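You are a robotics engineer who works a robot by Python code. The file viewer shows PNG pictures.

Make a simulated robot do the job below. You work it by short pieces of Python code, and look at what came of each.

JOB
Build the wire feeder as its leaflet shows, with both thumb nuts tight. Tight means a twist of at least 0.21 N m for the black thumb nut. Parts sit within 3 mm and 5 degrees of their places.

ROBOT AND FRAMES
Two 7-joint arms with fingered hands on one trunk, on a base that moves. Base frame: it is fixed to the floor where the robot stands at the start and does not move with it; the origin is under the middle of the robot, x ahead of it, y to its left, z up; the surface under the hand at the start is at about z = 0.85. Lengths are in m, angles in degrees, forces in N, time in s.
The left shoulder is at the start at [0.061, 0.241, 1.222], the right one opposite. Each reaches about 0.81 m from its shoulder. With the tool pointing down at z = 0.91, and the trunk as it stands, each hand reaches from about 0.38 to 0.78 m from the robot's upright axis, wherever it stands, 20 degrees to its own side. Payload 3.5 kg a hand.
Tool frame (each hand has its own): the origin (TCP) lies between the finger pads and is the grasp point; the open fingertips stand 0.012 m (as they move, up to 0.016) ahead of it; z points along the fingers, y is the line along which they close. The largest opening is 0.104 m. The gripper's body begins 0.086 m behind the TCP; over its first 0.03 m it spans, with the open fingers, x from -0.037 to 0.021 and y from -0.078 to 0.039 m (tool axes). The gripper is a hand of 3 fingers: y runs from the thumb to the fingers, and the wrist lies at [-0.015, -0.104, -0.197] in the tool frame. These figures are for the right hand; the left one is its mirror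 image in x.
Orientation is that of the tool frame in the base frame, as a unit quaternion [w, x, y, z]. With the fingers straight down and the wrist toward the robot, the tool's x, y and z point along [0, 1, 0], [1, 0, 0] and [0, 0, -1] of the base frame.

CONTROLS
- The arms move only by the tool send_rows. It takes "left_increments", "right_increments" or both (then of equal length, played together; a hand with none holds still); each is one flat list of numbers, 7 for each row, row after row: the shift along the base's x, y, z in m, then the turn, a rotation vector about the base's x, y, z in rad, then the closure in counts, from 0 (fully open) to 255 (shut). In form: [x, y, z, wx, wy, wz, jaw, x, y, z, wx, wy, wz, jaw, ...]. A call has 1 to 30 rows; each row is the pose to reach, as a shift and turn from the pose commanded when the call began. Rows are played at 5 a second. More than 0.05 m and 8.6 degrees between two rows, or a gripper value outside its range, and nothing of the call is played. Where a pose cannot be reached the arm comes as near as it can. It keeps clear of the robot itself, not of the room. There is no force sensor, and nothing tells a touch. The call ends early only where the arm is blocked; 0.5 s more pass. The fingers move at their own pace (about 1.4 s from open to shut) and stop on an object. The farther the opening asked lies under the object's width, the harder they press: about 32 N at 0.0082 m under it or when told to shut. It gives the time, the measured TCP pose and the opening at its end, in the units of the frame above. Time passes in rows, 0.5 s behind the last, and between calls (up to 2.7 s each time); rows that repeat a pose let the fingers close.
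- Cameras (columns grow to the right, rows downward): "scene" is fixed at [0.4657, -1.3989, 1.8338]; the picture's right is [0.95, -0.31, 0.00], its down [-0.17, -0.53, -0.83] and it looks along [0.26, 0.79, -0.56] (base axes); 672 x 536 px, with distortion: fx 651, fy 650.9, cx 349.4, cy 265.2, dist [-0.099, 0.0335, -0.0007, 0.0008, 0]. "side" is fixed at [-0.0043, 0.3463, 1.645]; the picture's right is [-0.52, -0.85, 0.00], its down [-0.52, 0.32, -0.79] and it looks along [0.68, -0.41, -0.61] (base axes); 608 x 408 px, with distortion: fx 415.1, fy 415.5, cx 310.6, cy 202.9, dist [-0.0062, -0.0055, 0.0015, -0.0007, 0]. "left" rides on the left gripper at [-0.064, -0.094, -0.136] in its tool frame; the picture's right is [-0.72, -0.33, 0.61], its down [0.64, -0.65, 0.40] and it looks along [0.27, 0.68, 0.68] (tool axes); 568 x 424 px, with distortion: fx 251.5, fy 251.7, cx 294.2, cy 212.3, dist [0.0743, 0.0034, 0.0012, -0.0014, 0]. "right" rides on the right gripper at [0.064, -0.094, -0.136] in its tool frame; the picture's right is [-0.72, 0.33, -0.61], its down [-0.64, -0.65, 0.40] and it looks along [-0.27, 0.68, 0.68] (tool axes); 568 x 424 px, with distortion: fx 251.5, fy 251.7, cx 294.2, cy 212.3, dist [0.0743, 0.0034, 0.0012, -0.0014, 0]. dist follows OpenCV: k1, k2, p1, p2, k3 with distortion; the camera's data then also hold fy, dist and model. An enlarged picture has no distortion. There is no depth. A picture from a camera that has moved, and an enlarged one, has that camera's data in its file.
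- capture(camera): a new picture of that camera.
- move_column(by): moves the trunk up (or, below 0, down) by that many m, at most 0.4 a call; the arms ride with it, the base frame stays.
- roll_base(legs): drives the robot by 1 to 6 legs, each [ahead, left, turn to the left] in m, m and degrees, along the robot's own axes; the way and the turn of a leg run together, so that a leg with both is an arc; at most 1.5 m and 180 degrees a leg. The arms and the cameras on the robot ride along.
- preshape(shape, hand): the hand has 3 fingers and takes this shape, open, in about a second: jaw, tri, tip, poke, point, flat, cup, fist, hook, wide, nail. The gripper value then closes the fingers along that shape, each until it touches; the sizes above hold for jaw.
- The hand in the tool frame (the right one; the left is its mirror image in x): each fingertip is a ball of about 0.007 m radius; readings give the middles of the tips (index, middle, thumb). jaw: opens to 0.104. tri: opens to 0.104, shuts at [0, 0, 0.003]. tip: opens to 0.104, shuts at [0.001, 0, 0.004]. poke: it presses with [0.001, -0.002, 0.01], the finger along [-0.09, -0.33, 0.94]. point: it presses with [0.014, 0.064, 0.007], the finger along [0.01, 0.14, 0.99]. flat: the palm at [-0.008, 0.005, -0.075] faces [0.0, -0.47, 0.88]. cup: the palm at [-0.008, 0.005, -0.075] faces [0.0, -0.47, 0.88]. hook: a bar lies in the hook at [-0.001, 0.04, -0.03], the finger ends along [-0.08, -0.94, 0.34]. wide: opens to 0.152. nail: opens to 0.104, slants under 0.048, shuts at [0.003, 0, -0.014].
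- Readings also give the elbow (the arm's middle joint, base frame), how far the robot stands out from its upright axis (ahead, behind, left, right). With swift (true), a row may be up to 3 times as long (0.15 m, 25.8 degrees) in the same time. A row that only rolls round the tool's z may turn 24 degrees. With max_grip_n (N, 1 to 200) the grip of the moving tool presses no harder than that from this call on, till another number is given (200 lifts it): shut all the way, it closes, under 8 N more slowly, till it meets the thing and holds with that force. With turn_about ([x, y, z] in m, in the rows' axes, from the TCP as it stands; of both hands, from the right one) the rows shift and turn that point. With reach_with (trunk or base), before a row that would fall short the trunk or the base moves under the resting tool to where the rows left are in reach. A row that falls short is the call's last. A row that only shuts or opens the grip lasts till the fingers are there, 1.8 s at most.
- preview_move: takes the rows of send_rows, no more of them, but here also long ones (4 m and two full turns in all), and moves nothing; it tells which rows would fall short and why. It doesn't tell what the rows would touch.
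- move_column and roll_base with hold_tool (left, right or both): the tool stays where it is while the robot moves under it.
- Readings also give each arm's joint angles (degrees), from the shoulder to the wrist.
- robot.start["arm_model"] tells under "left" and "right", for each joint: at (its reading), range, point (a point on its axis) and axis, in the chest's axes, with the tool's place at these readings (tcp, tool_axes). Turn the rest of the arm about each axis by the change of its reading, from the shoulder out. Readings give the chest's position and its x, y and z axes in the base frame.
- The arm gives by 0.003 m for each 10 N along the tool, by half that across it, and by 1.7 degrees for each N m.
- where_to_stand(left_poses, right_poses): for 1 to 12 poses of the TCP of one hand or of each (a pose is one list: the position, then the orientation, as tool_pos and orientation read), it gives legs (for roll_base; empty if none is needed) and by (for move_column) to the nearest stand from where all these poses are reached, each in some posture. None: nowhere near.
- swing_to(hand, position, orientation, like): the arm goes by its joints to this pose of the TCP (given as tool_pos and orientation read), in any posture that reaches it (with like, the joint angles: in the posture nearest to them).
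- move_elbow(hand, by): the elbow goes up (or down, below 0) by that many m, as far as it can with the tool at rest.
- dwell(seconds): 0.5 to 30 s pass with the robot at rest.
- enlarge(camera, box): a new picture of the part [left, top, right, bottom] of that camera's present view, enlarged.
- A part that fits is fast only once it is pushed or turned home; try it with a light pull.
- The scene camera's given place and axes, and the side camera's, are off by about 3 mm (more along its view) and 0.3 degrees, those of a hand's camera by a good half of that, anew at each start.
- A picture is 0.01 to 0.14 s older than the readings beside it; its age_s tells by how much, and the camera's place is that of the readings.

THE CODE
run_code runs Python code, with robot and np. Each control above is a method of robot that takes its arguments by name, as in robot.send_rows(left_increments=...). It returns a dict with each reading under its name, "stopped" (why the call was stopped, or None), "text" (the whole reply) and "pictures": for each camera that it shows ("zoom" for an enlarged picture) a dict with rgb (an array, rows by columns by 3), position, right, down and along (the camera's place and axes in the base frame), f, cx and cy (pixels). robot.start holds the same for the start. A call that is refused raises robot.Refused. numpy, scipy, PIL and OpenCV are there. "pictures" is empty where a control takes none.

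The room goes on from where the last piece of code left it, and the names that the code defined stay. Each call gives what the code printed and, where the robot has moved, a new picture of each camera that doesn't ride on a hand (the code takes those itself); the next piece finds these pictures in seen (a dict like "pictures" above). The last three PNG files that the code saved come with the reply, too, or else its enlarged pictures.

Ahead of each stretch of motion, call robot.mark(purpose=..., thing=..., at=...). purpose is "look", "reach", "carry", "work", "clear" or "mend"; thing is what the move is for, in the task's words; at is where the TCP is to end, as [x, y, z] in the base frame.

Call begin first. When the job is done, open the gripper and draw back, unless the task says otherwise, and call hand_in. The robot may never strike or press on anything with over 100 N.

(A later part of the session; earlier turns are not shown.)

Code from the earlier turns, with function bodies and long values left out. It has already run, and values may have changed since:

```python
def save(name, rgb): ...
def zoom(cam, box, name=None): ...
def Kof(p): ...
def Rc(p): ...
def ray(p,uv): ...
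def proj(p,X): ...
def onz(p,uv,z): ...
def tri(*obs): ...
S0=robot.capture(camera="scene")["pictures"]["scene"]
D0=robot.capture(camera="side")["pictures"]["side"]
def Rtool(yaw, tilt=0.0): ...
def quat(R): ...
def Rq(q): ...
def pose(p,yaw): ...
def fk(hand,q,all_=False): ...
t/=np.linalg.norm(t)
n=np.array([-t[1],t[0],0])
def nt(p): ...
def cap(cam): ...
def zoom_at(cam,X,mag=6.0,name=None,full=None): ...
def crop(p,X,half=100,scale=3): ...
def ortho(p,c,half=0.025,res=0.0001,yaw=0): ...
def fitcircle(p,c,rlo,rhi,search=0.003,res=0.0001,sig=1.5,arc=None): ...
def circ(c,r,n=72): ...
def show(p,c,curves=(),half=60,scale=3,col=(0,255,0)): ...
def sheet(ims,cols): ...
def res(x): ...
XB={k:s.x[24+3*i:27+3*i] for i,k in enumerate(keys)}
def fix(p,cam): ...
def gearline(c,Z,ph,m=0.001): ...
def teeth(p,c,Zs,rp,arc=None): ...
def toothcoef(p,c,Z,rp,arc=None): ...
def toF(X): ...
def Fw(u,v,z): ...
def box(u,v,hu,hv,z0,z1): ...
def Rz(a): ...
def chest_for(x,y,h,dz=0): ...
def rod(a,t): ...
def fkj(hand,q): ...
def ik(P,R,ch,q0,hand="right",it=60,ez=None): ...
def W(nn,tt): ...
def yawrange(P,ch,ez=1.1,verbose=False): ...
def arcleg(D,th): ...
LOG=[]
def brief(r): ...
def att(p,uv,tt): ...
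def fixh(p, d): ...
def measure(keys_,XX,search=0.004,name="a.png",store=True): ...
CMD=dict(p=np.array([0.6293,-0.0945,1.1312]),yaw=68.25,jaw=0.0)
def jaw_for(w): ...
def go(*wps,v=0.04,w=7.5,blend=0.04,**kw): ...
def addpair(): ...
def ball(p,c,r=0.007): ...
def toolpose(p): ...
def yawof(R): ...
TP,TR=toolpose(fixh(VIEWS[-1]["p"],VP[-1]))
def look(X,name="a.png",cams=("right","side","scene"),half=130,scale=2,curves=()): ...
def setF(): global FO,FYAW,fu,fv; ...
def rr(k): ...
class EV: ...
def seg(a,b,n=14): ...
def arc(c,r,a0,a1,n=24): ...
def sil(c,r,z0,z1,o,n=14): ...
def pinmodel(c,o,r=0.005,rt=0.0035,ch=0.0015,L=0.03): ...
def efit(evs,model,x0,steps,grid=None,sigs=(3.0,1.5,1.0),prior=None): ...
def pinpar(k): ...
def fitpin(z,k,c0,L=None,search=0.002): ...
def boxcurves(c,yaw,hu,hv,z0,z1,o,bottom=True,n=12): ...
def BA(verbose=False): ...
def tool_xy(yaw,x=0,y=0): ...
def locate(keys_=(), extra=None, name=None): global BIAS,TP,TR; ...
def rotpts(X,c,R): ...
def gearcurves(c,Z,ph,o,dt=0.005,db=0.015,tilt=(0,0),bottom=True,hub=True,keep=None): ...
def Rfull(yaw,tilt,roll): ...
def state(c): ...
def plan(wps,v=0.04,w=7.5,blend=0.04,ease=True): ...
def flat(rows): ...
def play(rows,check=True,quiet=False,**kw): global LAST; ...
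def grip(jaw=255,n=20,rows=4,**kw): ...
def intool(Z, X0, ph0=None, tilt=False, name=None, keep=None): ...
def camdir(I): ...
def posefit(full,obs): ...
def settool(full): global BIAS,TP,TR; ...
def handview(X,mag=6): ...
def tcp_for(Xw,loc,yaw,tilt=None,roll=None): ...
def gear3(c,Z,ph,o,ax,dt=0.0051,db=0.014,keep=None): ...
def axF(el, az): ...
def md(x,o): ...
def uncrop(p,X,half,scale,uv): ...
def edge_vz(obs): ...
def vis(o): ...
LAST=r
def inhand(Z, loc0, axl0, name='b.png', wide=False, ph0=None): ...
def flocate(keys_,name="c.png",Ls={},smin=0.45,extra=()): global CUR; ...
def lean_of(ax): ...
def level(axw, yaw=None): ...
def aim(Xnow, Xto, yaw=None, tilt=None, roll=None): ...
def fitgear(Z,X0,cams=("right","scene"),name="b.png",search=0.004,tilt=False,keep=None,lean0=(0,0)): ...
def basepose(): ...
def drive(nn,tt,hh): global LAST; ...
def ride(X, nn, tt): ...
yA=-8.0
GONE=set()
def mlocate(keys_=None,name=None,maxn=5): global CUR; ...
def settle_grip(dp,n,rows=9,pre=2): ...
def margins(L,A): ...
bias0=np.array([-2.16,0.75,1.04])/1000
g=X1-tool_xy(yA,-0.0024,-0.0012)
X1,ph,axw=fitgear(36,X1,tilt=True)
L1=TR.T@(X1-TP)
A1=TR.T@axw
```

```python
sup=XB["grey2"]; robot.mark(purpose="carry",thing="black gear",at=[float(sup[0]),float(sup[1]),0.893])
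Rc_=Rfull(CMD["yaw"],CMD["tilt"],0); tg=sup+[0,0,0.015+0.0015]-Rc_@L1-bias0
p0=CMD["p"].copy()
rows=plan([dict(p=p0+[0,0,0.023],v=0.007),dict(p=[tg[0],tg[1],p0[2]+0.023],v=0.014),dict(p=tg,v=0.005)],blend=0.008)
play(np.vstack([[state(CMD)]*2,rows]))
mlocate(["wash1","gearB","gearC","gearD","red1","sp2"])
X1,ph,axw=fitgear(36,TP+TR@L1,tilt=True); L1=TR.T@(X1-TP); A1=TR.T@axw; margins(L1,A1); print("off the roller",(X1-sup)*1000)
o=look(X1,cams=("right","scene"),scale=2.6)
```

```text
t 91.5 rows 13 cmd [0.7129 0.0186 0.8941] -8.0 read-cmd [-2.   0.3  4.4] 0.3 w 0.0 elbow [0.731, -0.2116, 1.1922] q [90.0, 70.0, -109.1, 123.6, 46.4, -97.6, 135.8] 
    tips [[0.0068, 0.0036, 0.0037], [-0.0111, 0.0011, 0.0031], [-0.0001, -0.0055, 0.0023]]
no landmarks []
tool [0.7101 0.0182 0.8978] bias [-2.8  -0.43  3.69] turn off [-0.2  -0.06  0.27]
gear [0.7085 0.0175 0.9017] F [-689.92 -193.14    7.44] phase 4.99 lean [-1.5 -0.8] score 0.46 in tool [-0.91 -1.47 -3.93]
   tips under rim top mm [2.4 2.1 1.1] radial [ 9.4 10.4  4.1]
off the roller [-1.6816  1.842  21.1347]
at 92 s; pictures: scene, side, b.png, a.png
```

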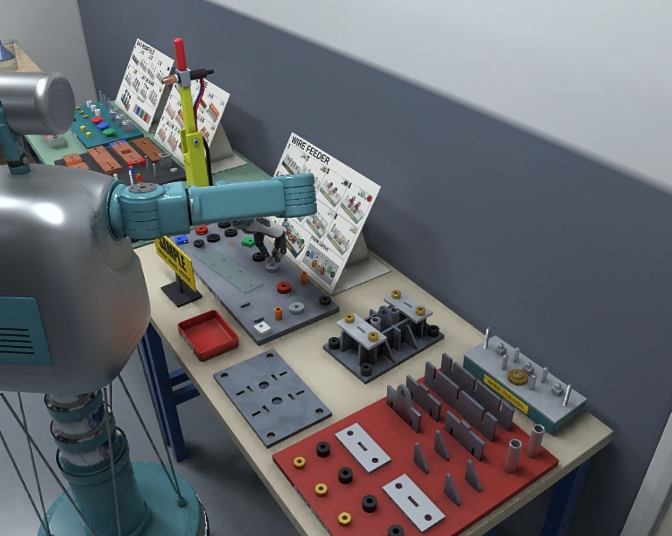

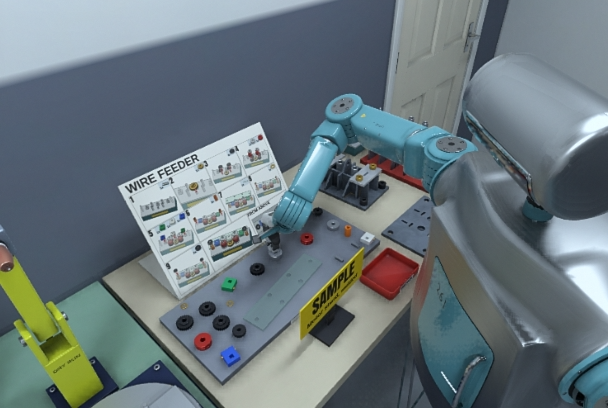

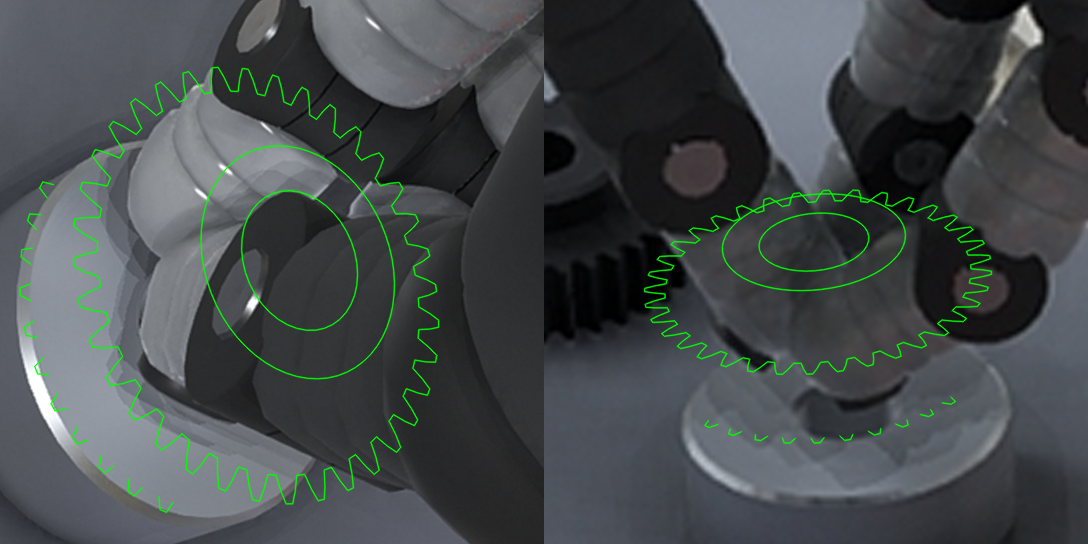

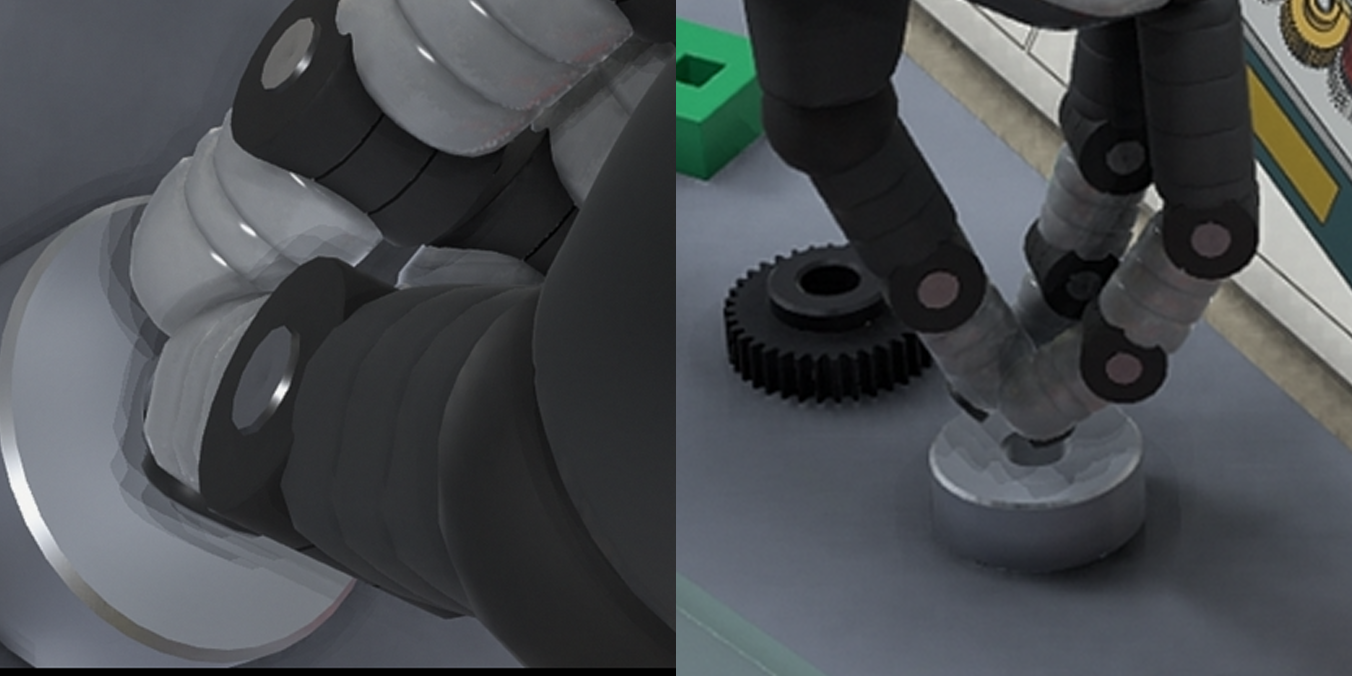

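```python
robot.mark(purpose="mend",thing="black gear",at=[float(x) for x in CMD["p"]])
print(LAST["right_tool_pos"],LAST["chest position"],LAST["trunk travel left (down, up)"])
grip(jaw_for(0.044),15,1)
print(LAST["right_tool_pos"],LAST["chest position"],LAST["trunk travel left (down, up)"])
mlocate(["wash1","gearB","gearC","gearD","red1","sp2","grey2"])
for L in LOG[-9:]:
    if "right_joint angles" in L:
        b=L["robot x, y, heading"]; P_,R_=fk("right",L["right_joint angles"]); Xf=np.array(L["chest position"])+np.array(L["chest axes"]).T@P_
        print(L["t"],L["right_tool_pos"],((Xf-L["right_tool_pos"])*1000).round(1),L["chest position"],L["chest axes"][0],L["trunk travel left (down, up)"])
X1,ph,axw=fitgear(36,np.array([0.692,0.078,0.8806]),search=0.008)
```

```text
[0.7109, 0.0189, 0.8985] [0.1966, -0.1558, 1.2208] [-0.315, 0.439]
t 92.7 rows 1 cmd [0.7129 0.0186 0.8941] -8.0 read-cmd [-2.1  0.5  4.5] 0.3 w 0.0433 elbow [0.731, -0.2116, 1.1922] q [90.1, 70.0, -109.1, 123.5, 46.4, -97.6, 135.8] 
    tips [[0.006, 0.0287, 0.004], [-0.0107, 0.029, 0.0042], [0.0007, -0.0305, 0.0024]]
[0.7108, 0.0191, 0.8986] [0.1966, -0.1558, 1.2208] [-0.315, 0.439]
[('grey2', [-0.2, -1.3], 0.74)] res [0.03]
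tool [0.7104 0.0194 0.8976] bias [-2.51  0.81  3.41] turn off [-0.16 -0.07  0.29]
73.0 [1.0963, -0.5787, 0.9715] [ 0.4 -0.2  0.3] [0.3172, -0.5175, 1.2204] [0.3688, 0.9223, -0.116] [-0.316, 0.438]
76.1 [0.808, -0.275, 0.9976] [-0.5  0.2 -0. ] [0.3172, -0.5175, 1.2205] [0.3688, 0.9222, -0.1159] [-0.316, 0.438]
78.8 [0.6866, 0.0885, 0.9981] [-0.5 -1.5  0.1] [0.1969, -0.1569, 1.2217] [0.365, 0.9238, -0.1158] [-0.315, 0.439]
80.5 [0.692, 0.0863, 0.8827] [ 0.1 -0.3 -0. ] [0.197, -0.1566, 1.2224] [0.3651, 0.9239, -0.115] [-0.315, 0.439]
84.1 [0.6902, 0.089, 0.8813] [ 0.6 -0.   0.5] [0.1966, -0.1562, 1.2214] [0.3651, 0.9239, -0.1146] [-0.315, 0.439]
86.1 [0.6892, 0.0864, 0.8773] [1.1 0.6 1.2] [0.1971, -0.1561, 1.2214] [0.365, 0.9239, -0.1149] [-0.315, 0.439]
88.4 [0.69, 0.0852, 0.8784] [ 0.9 -0.9 -0.6] [0.1971, -0.1561, 1.2213] [0.3651, 0.9239, -0.1148] [-0.315, 0.439]
91.5 [0.7109, 0.0189, 0.8985] [-0.7  0.3 -0.8] [0.1966, -0.1558, 1.2208] [0.365, 0.9237, -0.1161] [-0.315, 0.439]
92.7 [0.7108, 0.0191, 0.8986] [ 0.2  0.6 -0.3] [0.1966, -0.1558, 1.2208] [0.365, 0.9237, -0.1161] [-0.315, 0.439]
gear [0.6876 0.0789 0.8806] F [-754.74 -193.35  -13.67] phase 9.51 lean [] score 1.1 in tool [ 55.91 -30.86  16.2 ]
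at 93 s; pictures: scene, side, b.png
```

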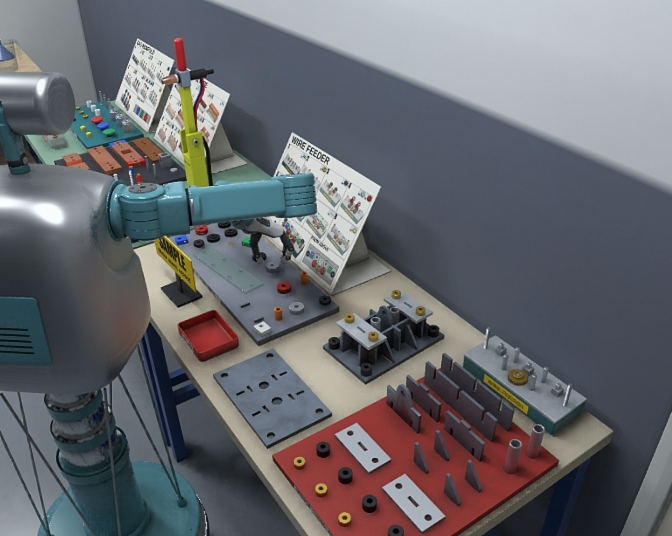

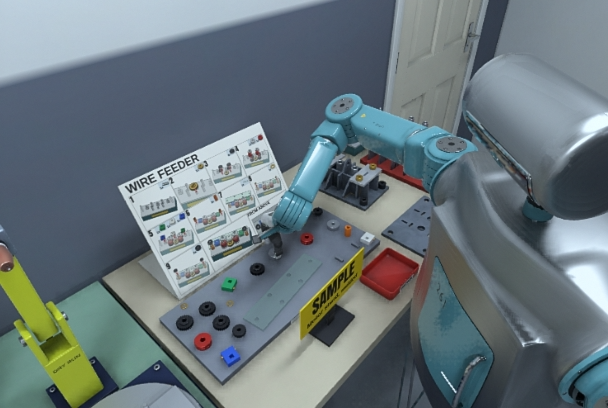

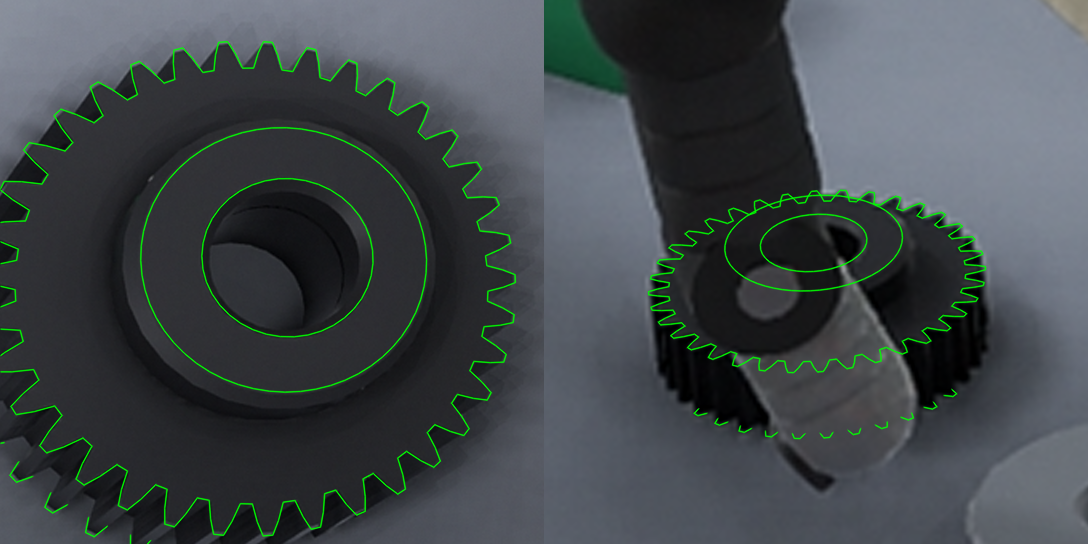

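```python
XA=X1.copy()
bias0=np.array([-2.8,1.0,2.2])/1000
g=XA-tool_xy(yA,-0.0024,-0.0008); g[2]=XA[2]-0.0045
robot.mark(purpose="mend",thing="black gear",at=[float(x) for x in g])
p0=CMD["p"].copy()
go(dict(p=p0+[0,0,0.004],v=0.01),dict(p=[g[0]-bias0[0],g[1]-bias0[1],p0[2]+0.004],jaw=jaw_for(0.039),v=0.02),dict(p=g-bias0,v=0.008),blend=0.008)
mlocate(["wash1","gearB","gearC","gearD"])
X1,ph,axw=fitgear(36,XA,tilt=False); margins(TR.T@(X1-TP),TR.T@axw)
o=look(X1,cams=("right","scene"),scale=2.6)
```

```text
t 94.8 rows 8 cmd [0.6915 0.0802 0.8739] -8.0 read-cmd [-2.4  0.7  3.4] 0.3 w 0.0389 elbow [0.7132, -0.1398, 1.1809] q [87.3, 56.3, -107.4, 111.8, 49.2, -97.1, 138.6] 
    tips [[0.0069, 0.0258, 0.0042], [-0.0108, 0.0248, 0.0039], [-0.0007, -0.0265, 0.0027]]
[('wash1', [1.4, -0.5], 1.17)] res [0.04]
tool [0.688  0.0816 0.8786] bias [-3.5   1.43  4.71] turn off [-0.01  0.04  0.28]
gear [0.6877 0.0787 0.8808] F [-754.53 -193.34  -13.51] phase 9.61 lean [] score 1.2 in tool [-2.91  0.08 -2.15]
   tips under rim top mm [0.8 0.5 0.2] radial [27.6 26.  26.6]
at 95 s; pictures: scene, side, b.png, a.png
```

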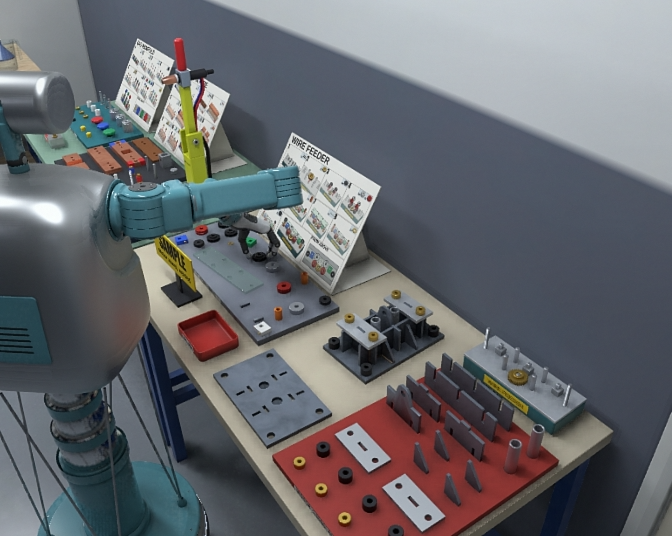

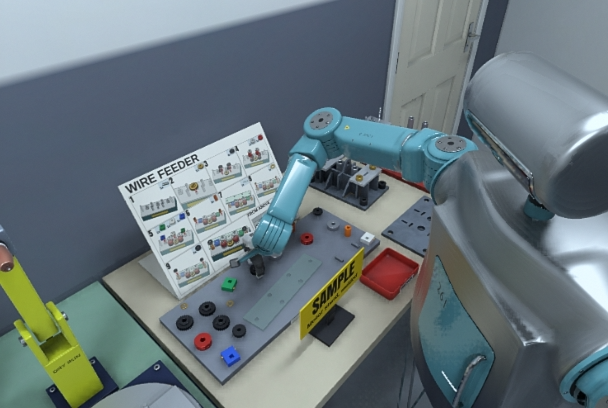

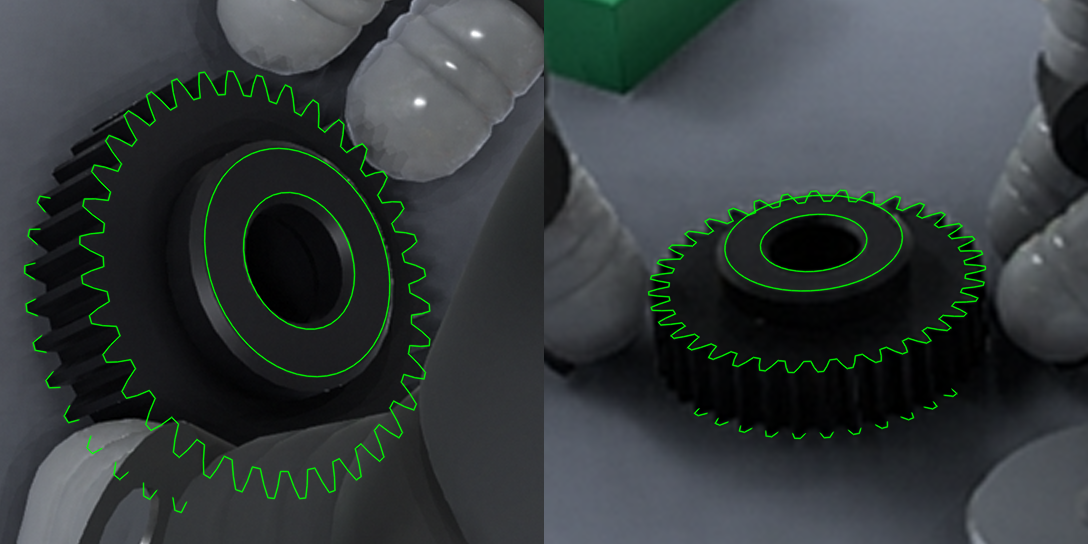

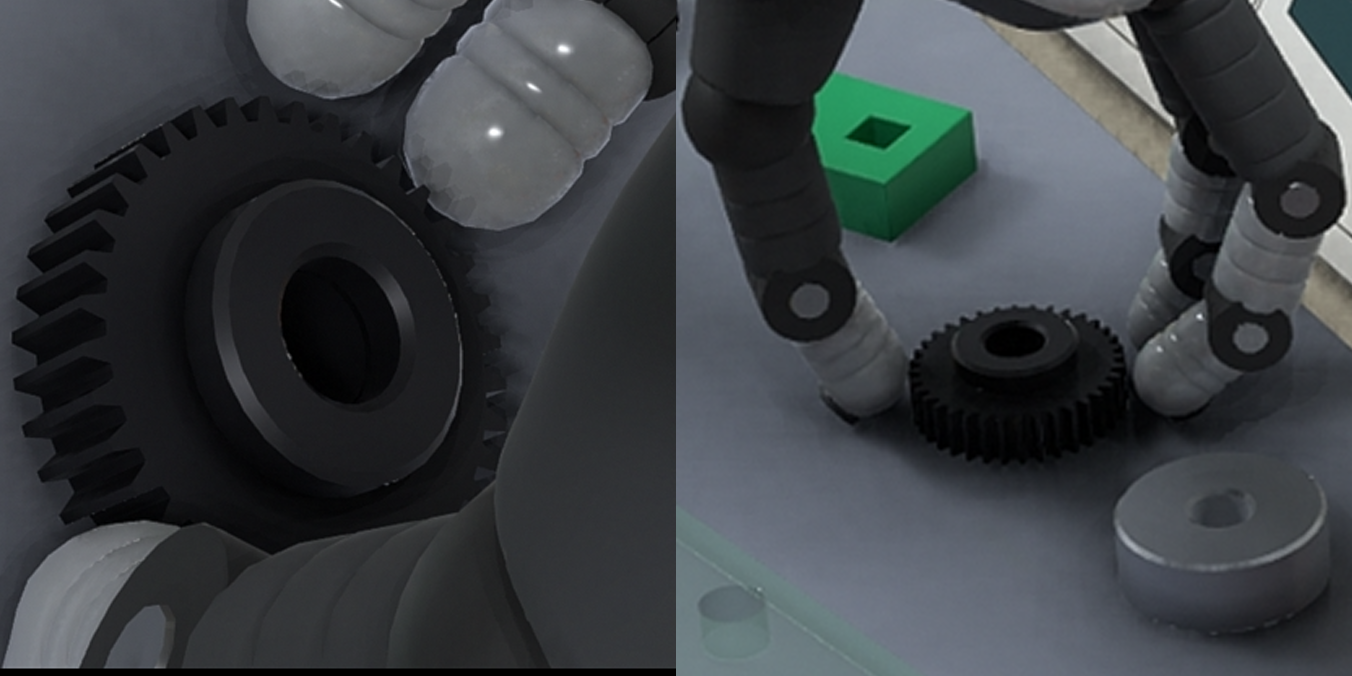

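```python
settle_grip(np.array([0,0,0.0008]),13,rows=8,pre=1)
mlocate(["wash1","gearB","gearC","gearD"])
X1,ph,axw=fitgear(36,X1,tilt=True); L1=TR.T@(X1-TP); A1=TR.T@axw; margins(L1,A1)
```

```text
t 97.3 rows 9 cmd [0.6915 0.0802 0.8747] -8.0 read-cmd [-1.8  0.4  3.3] 0.3 w 0.028 elbow [0.7179, -0.1382, 1.1805] q [87.3, 56.4, -107.4, 112.0, 49.2, -97.2, 138.5] 
    tips [[0.0073, 0.019, 0.0035], [-0.0107, 0.0207, 0.0041], [0.0005, -0.022, 0.0032]]
[('wash1', [1.3, -0.6], 1.17)] res [0.04]
tool [0.6884 0.081  0.8789] bias [-3.11  0.83  4.2 ] turn off [-0.12 -0.02  0.3 ]
gear [0.6883 0.0764 0.8807] F [-752.19 -193.52  -13.56] phase 0.73 lean [-0.22  0.45] score 1.08 in tool [-4.55  0.49 -1.79]
   tips under rim top mm [-0.3  0.3  0.4] radial [22.1 21.3 22.9]
at 97 s; pictures: scene, side, b.png
```

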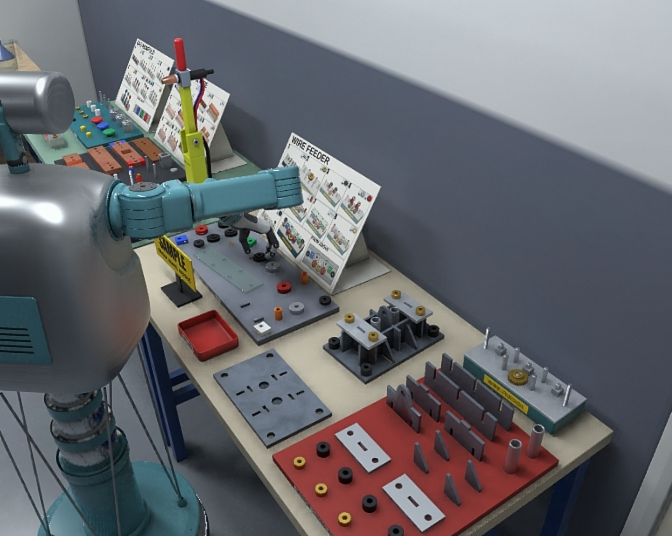

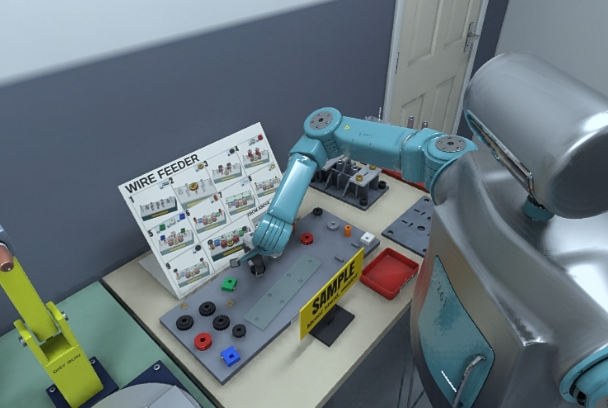

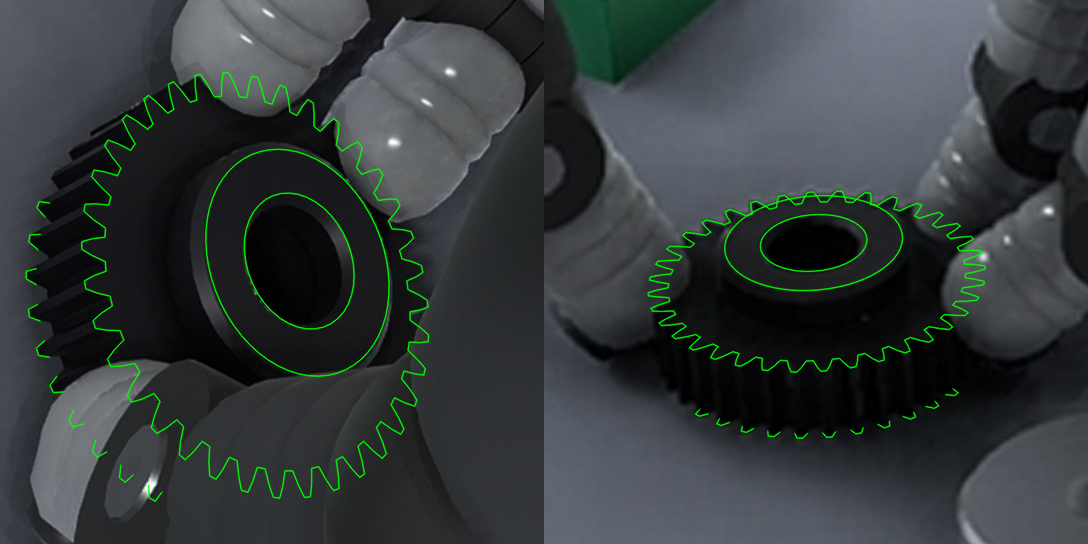

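```python
robot.mark(purpose="carry",thing="black gear",at=[float(sup[0]),float(sup[1]),0.893])
p0=CMD["p"].copy()
go(dict(p=p0+[0,0,0.024],v=0.006))
mlocate(["wash1","gearB","gearC","gearD"])
X1,ph,axw=fitgear(36,TP+TR@L1,tilt=True); L1=TR.T@(X1-TP); A1=TR.T@axw; margins(L1,A1)
```

```text
t 99.0 rows 6 cmd [0.6915 0.0802 0.8987] -8.0 read-cmd [-2.2 -0.9  1.2] 0.3 w 0.0047 elbow [0.7161, -0.1466, 1.1908] q [89.3, 57.7, -105.8, 114.1, 50.9, -99.7, 137.2] 
    tips [[0.0064, 0.0083, 0.004], [-0.0115, 0.0105, 0.0037], [-0.0002, -0.0097, 0.0025]]
[('wash1', [0.6, -1.3], 1.22)] res [0.04]
tool [0.6885 0.0806 0.8993] bias [-3.01  0.44  0.58] turn off [-0.13 -0.1   0.34]
gear [0.6925 0.0739 0.9016] F [-748.5  -190.34    7.27] phase 5.06 lean [1.86 2.01] score 0.42 in tool [-6.09  4.82 -2.15]
   tips under rim top mm [1.2 0.2 0.6] radial [12.9  8.2 15.3]
at 99 s; pictures: scene, side, b.png
```

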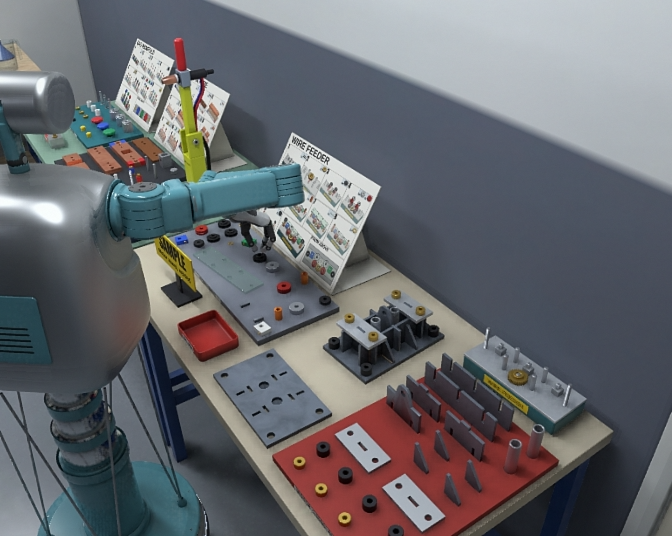

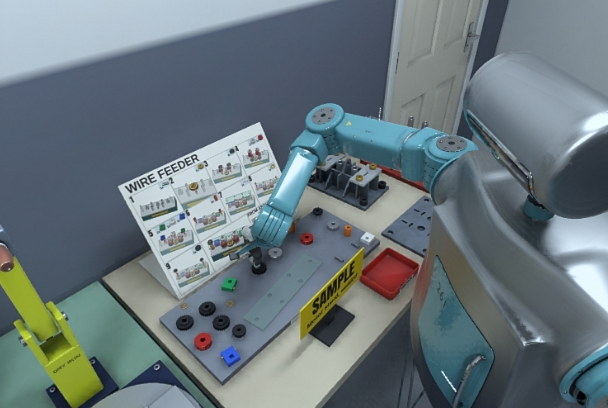

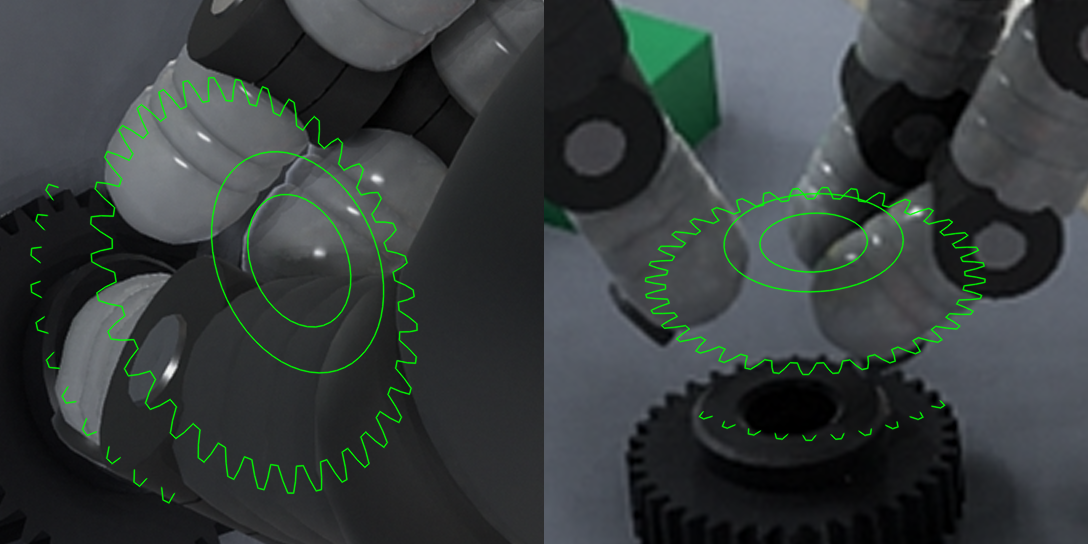

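```python
MAT=0.8657
zs=fix(zoom("scene",[215,195,335,291],"a.png"),"scene")
zd=fix(zoom("side",[155,225,285,345],"b.png"),"side")
def NT(nn,tt,z): return np.r_[W(nn,tt),z]
def nt4(X): return np.array([X[:2]@n[:2],X[:2]@t[:2],X[2]]).round(4)
# mat edges by line fits
def fitline(ev,n0,t0,t1,z,alongn=False):
    md=(lambda x,o:[seg(NT(t0,x[0],z),NT(t1,x[1],z),80)]) if alongn else (lambda x,o:[seg(NT(x[0],t0,z),NT(x[1],t1,z),80)])
    g=np.arange(-0.008,0.0081,0.001); return efit([ev],md,[n0,n0],[0.0005]*2,grid=[g,g],sigs=(2,1))
print("rear edge, scene",fitline(EV(zs),0.736,-0.09,0.3,MAT))
print("rear edge, side",fitline(EV(zd),0.736,-0.10,0.15,MAT))
print("left edge, scene",fitline(EV(fix(zoom("scene",[160,205,260,285]),"scene")),-0.115,0.54,0.72,MAT,True))
a=fix(zoom("scene",[240,120,390,300]),"scene"); b=fix(zoom("side",[110,115,310,305]),"side")
S0f=fix(S0,"scene"); D0f=fix(D0,"side")
for nm,u1,u2 in (("top left",(292,132),(118,186)),("top right",(381,187),(261,122)),("bottom left",(254,226),(179,298)),("bottom right",(331,294),(300,217))): print(nm,nt4(tri((S0f,u1),(D0f,u2))[0]))
X1,ph,axw=fitgear(36,np.array([0.687,0.073,0.8806]),cams=("scene","right"),search=0.008,name="c.png"); print(nt4(X1))
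```

```text
rear edge, scene (array([0.7469, 0.7429]), np.float64(0.471774644738491))
rear edge, side (array([0.7461, 0.7449]), np.float64(0.7898161397809855))
left edge, scene (array([-0.1241, -0.1233]), np.float64(1.1282721765337949))
top left [ 0.907  -0.0548  1.1167]
top right [0.9025 0.3686 1.1162]
bottom left [ 0.7605 -0.0541  0.856 ]
bottom right [0.7543 0.3639 0.8564]
gear [0.688  0.0742 0.8804] F [-750.17 -194.53  -13.95] phase 8.02 lean [] score 1.13 in tool [-6.39 -0.09 18.98]
[0.6795 0.1309 0.8804]
at 99 s; pictures: a.png, b.png, c.png
```

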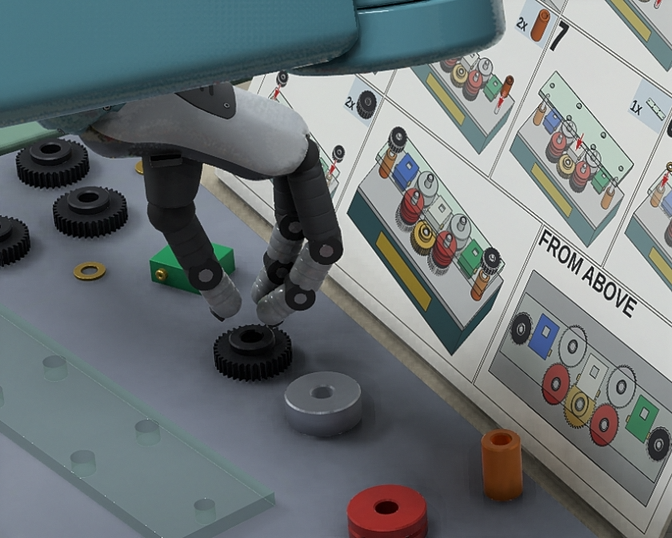

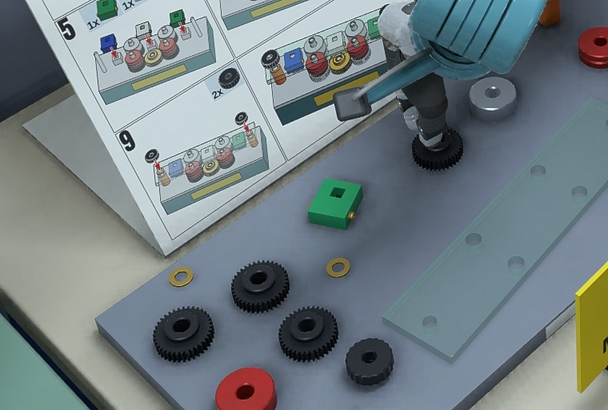

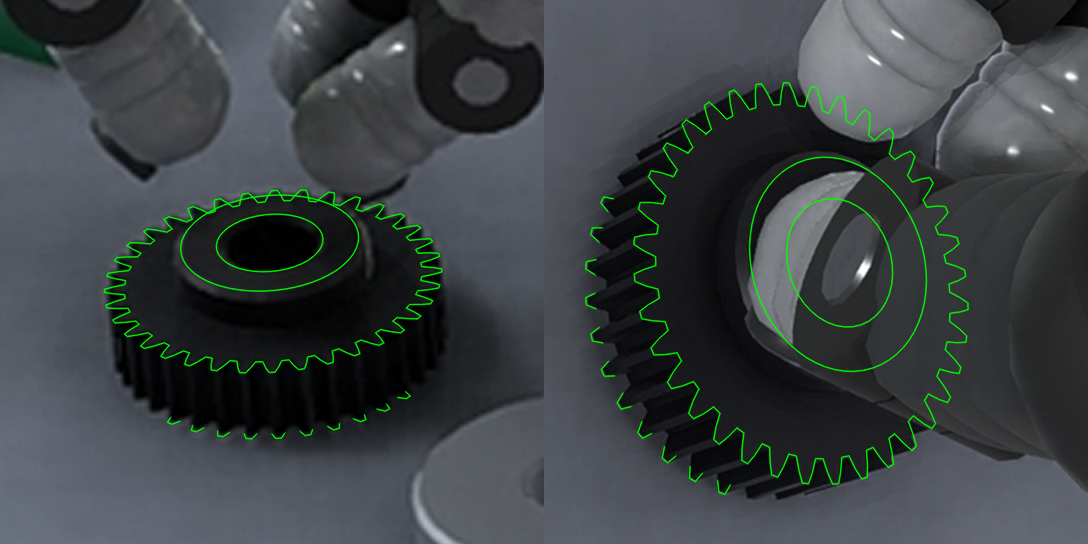

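```python
XA=X1.copy()
robot.mark(purpose="mend",thing="black gear",at=[float(XA[0]),float(XA[1]),0.875])
r=robot.preshape(shape="nail",hand="right"); LAST=r; CMD["jaw"]=0; print(r["right_width"],r["right_fingertips"])
play([state(dict(CMD,jaw=jaw_for(0.04)))]*2,check=False)
CUR=np.zeros(6); settool(cap("right"))
o=look(TP+[0,0,0.01],cams=("right","scene"),scale=2.6)
```

```text
0.0945 [[0.0009, 0.0527, 0.0048], [-0.0086, -0.0061, -0.043], [-0.0002, -0.0559, 0.0037]]
t 101.7 rows 2 cmd [0.6915 0.0802 0.8987] -8.0 read-cmd [-2.1 -0.8  1.1] 0.3 w 0.035 elbow [0.7161, -0.1466, 1.1908] q [89.3, 57.7, -105.8, 114.1, 50.9, -99.7, 137.2] 
    tips [[0.0028, 0.0208, -0.0167], [-0.0091, -0.003, -0.05], [0.0018, -0.0225, -0.016]]
tool [0.6892 0.0795 0.8994] bias [-2.31 -0.66  0.64] turn off [-0.16 -0.12  0.34]
at 102 s; pictures: scene, side, a.png
```

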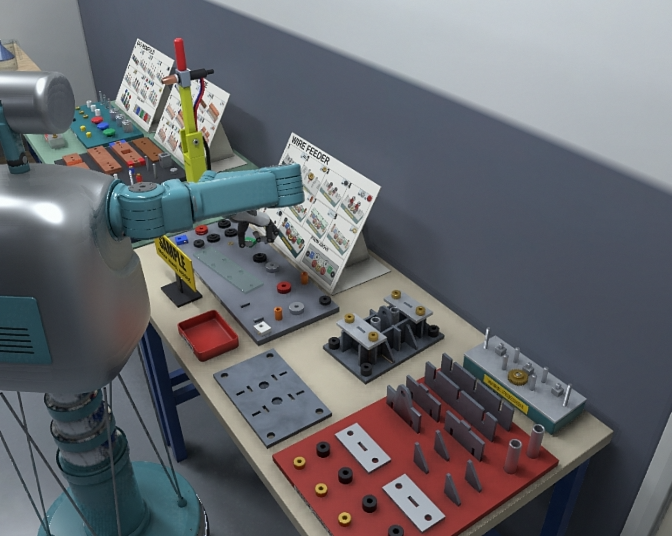

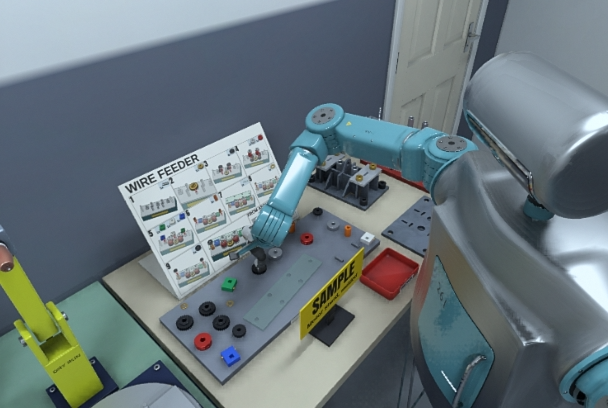

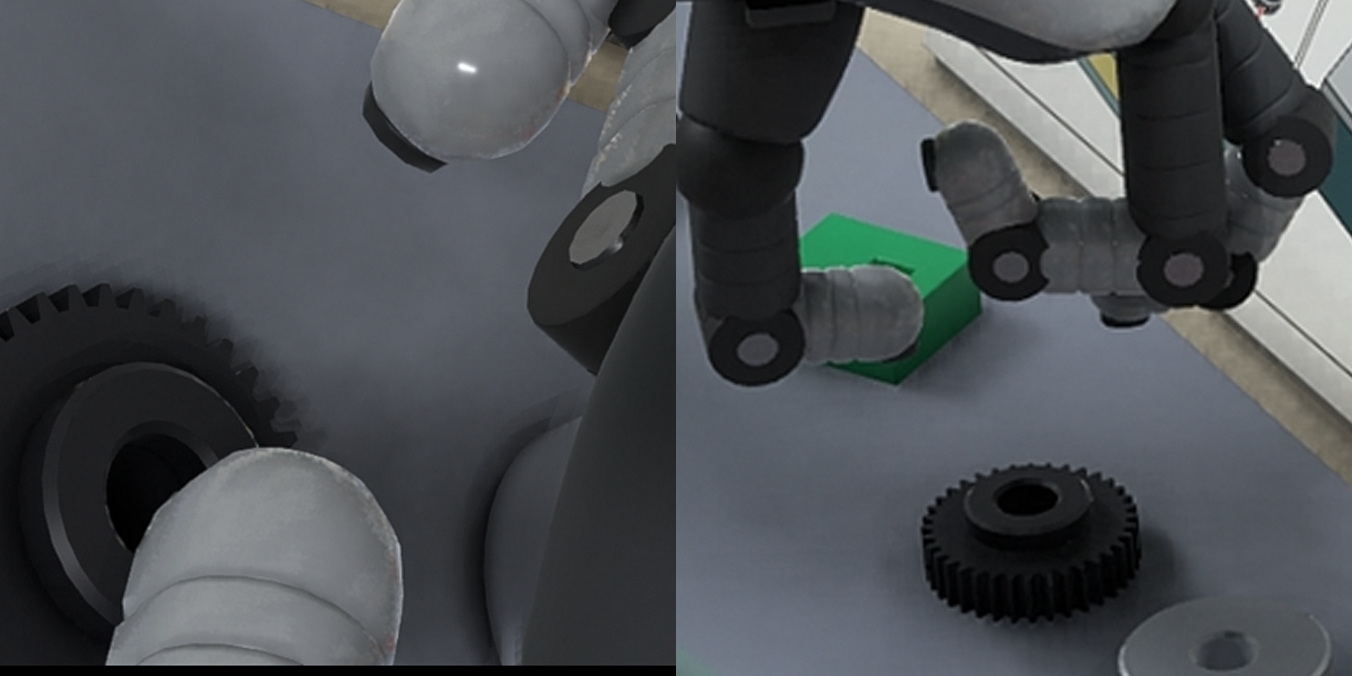

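```python
g=XA-tool_xy(yA,0.0024,-0.0008); g[2]=MAT+0.0084-0.0163
b=np.array([-2.8,0.6,2.8])/1000
go(dict(p=g-b+[0,0,0.022],tilt=0,jaw=jaw_for(0.048),v=0.01),dict(p=g-b,v=0.007),blend=0.005)
mlocate(["wash1","gearB","gearC","gearD"])
X1,ph,axw=fitgear(36,XA,tilt=False); margins(TR.T@(X1-TP),TR.T@axw)
o=look(X1,cams=("right","scene"),scale=2.6)
```

```text
t 103.4 rows 7 cmd [0.6912 0.0711 0.855 ] -8.0 read-cmd [-1.7  1.9  5.5] 0.3 w 0.047 elbow [0.7152, -0.1472, 1.1707] q [83.9, 57.3, -106.9, 111.7, 46.8, -95.1, 139.3] 
    tips [[0.0006, 0.0307, -0.0136], [-0.0093, -0.0024, -0.0466], [0.0006, -0.0319, -0.0155]]
no landmarks []
tool [0.6899 0.0732 0.8604] bias [-1.28  2.09  5.4 ] turn off [ 0.19 -0.31  0.3 ]
gear [0.6892 0.0744 0.8812] F [-749.97 -193.23  -13.06] phase 7.71 lean [] score 0.97 in tool [  1.21  -0.74 -20.84]
   tips under rim top mm [  2.  -30.8   0.4] radial [31.5 10.8 31.1]
at 103 s; pictures: scene, side, b.png, a.png
```

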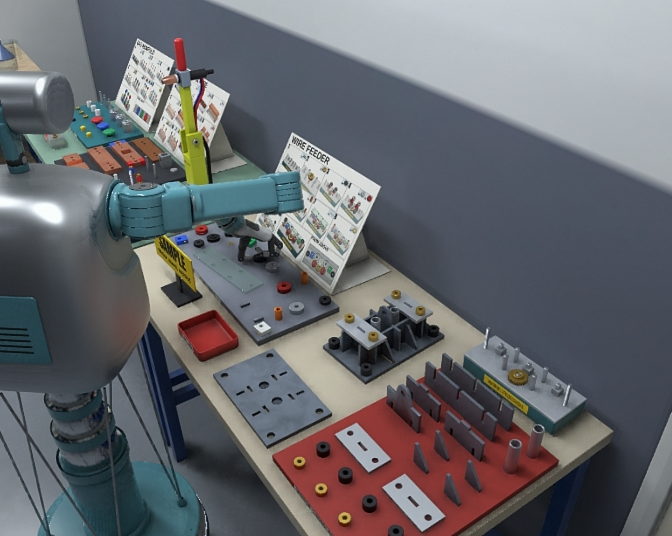

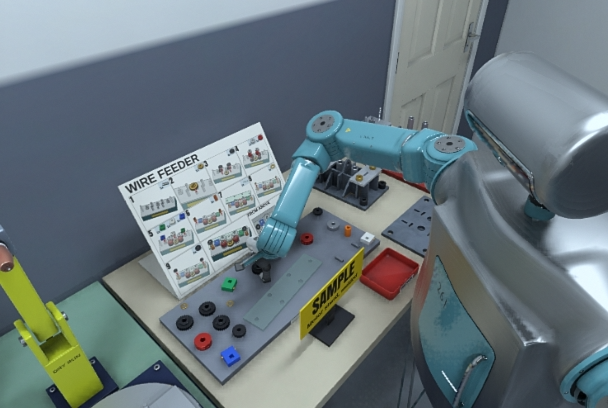

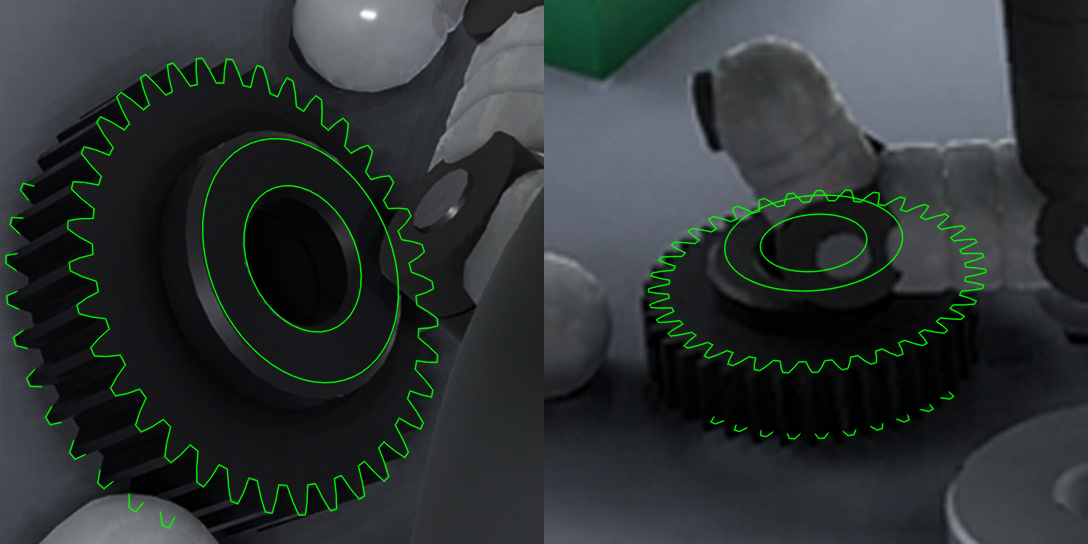

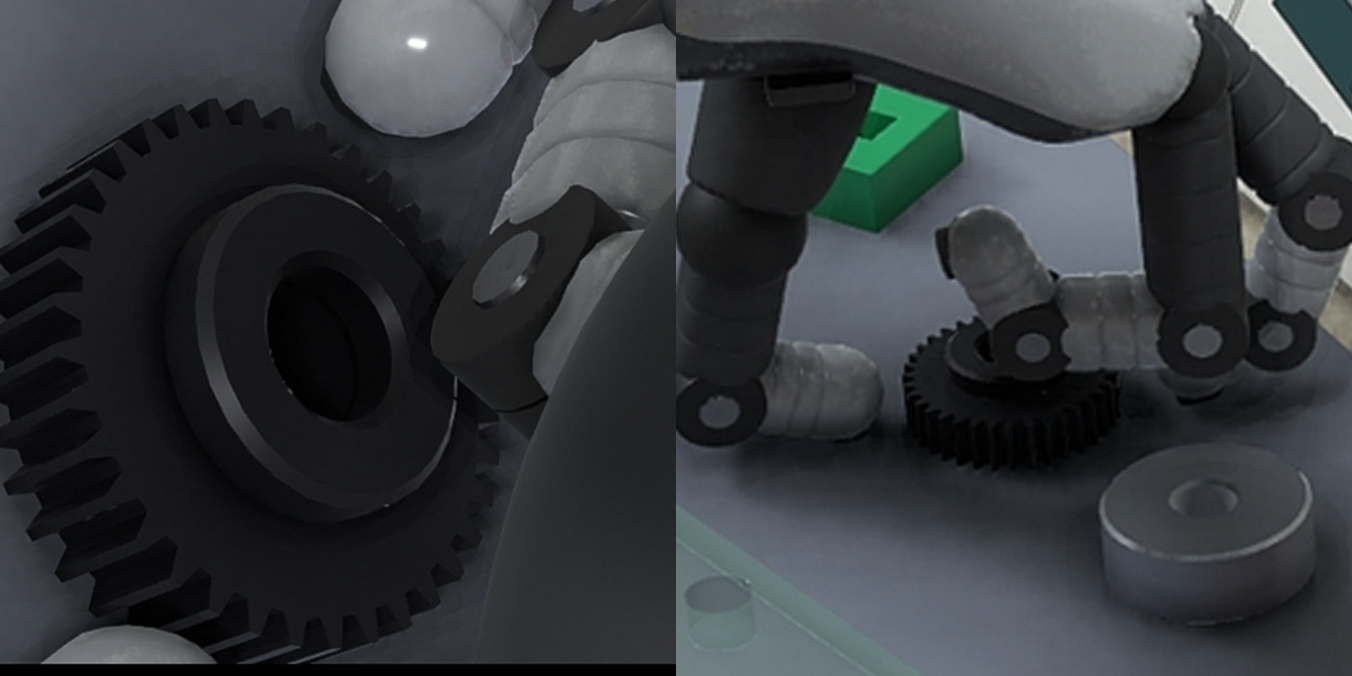

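```python
pp=CMD["p"]+tool_xy(yA,-0.0008)+[0,0,0.0]
play([state(dict(CMD,p=pp,tilt=0.7,jaw=255))]*11,check=False,max_grip_n=11)
mlocate(["wash1","gearB","gearC","gearD"])
X1,ph,axw=fitgear(36,XA,tilt=True); L1=TR.T@(X1-TP); A1=TR.T@axw; margins(L1,A1)
o=look(X1,cams=("right","scene"),scale=2.6)
```

```text
t 105.9 rows 11 cmd [0.6911 0.0703 0.855 ] -8.0 read-cmd [-1.5  0.4  3.6] 0.3 w 0.0301 elbow [0.717, -0.1518, 1.1709] q [83.9, 58.0, -106.6, 111.8, 47.4, -94.3, 138.6] 
    tips [[0.0024, 0.0205, -0.0151], [-0.0082, -0.0031, -0.0577], [0.0016, -0.0227, -0.015]]
no landmarks []
tool [0.6903 0.071  0.8585] bias [-0.8   0.7   3.53] turn off [ 0.12 -0.09  0.35]
gear [0.6897 0.0737 0.8811] F [-749.15 -193.06  -13.24] phase 4.96 lean [0.45 0.62] score 0.91 in tool [  2.63  -1.23 -22.51]
   tips under rim top mm [  2.3 -40.3   2.4] radial [21.7 10.9 21.5]
at 106 s; pictures: scene, side, b.png, a.png
```

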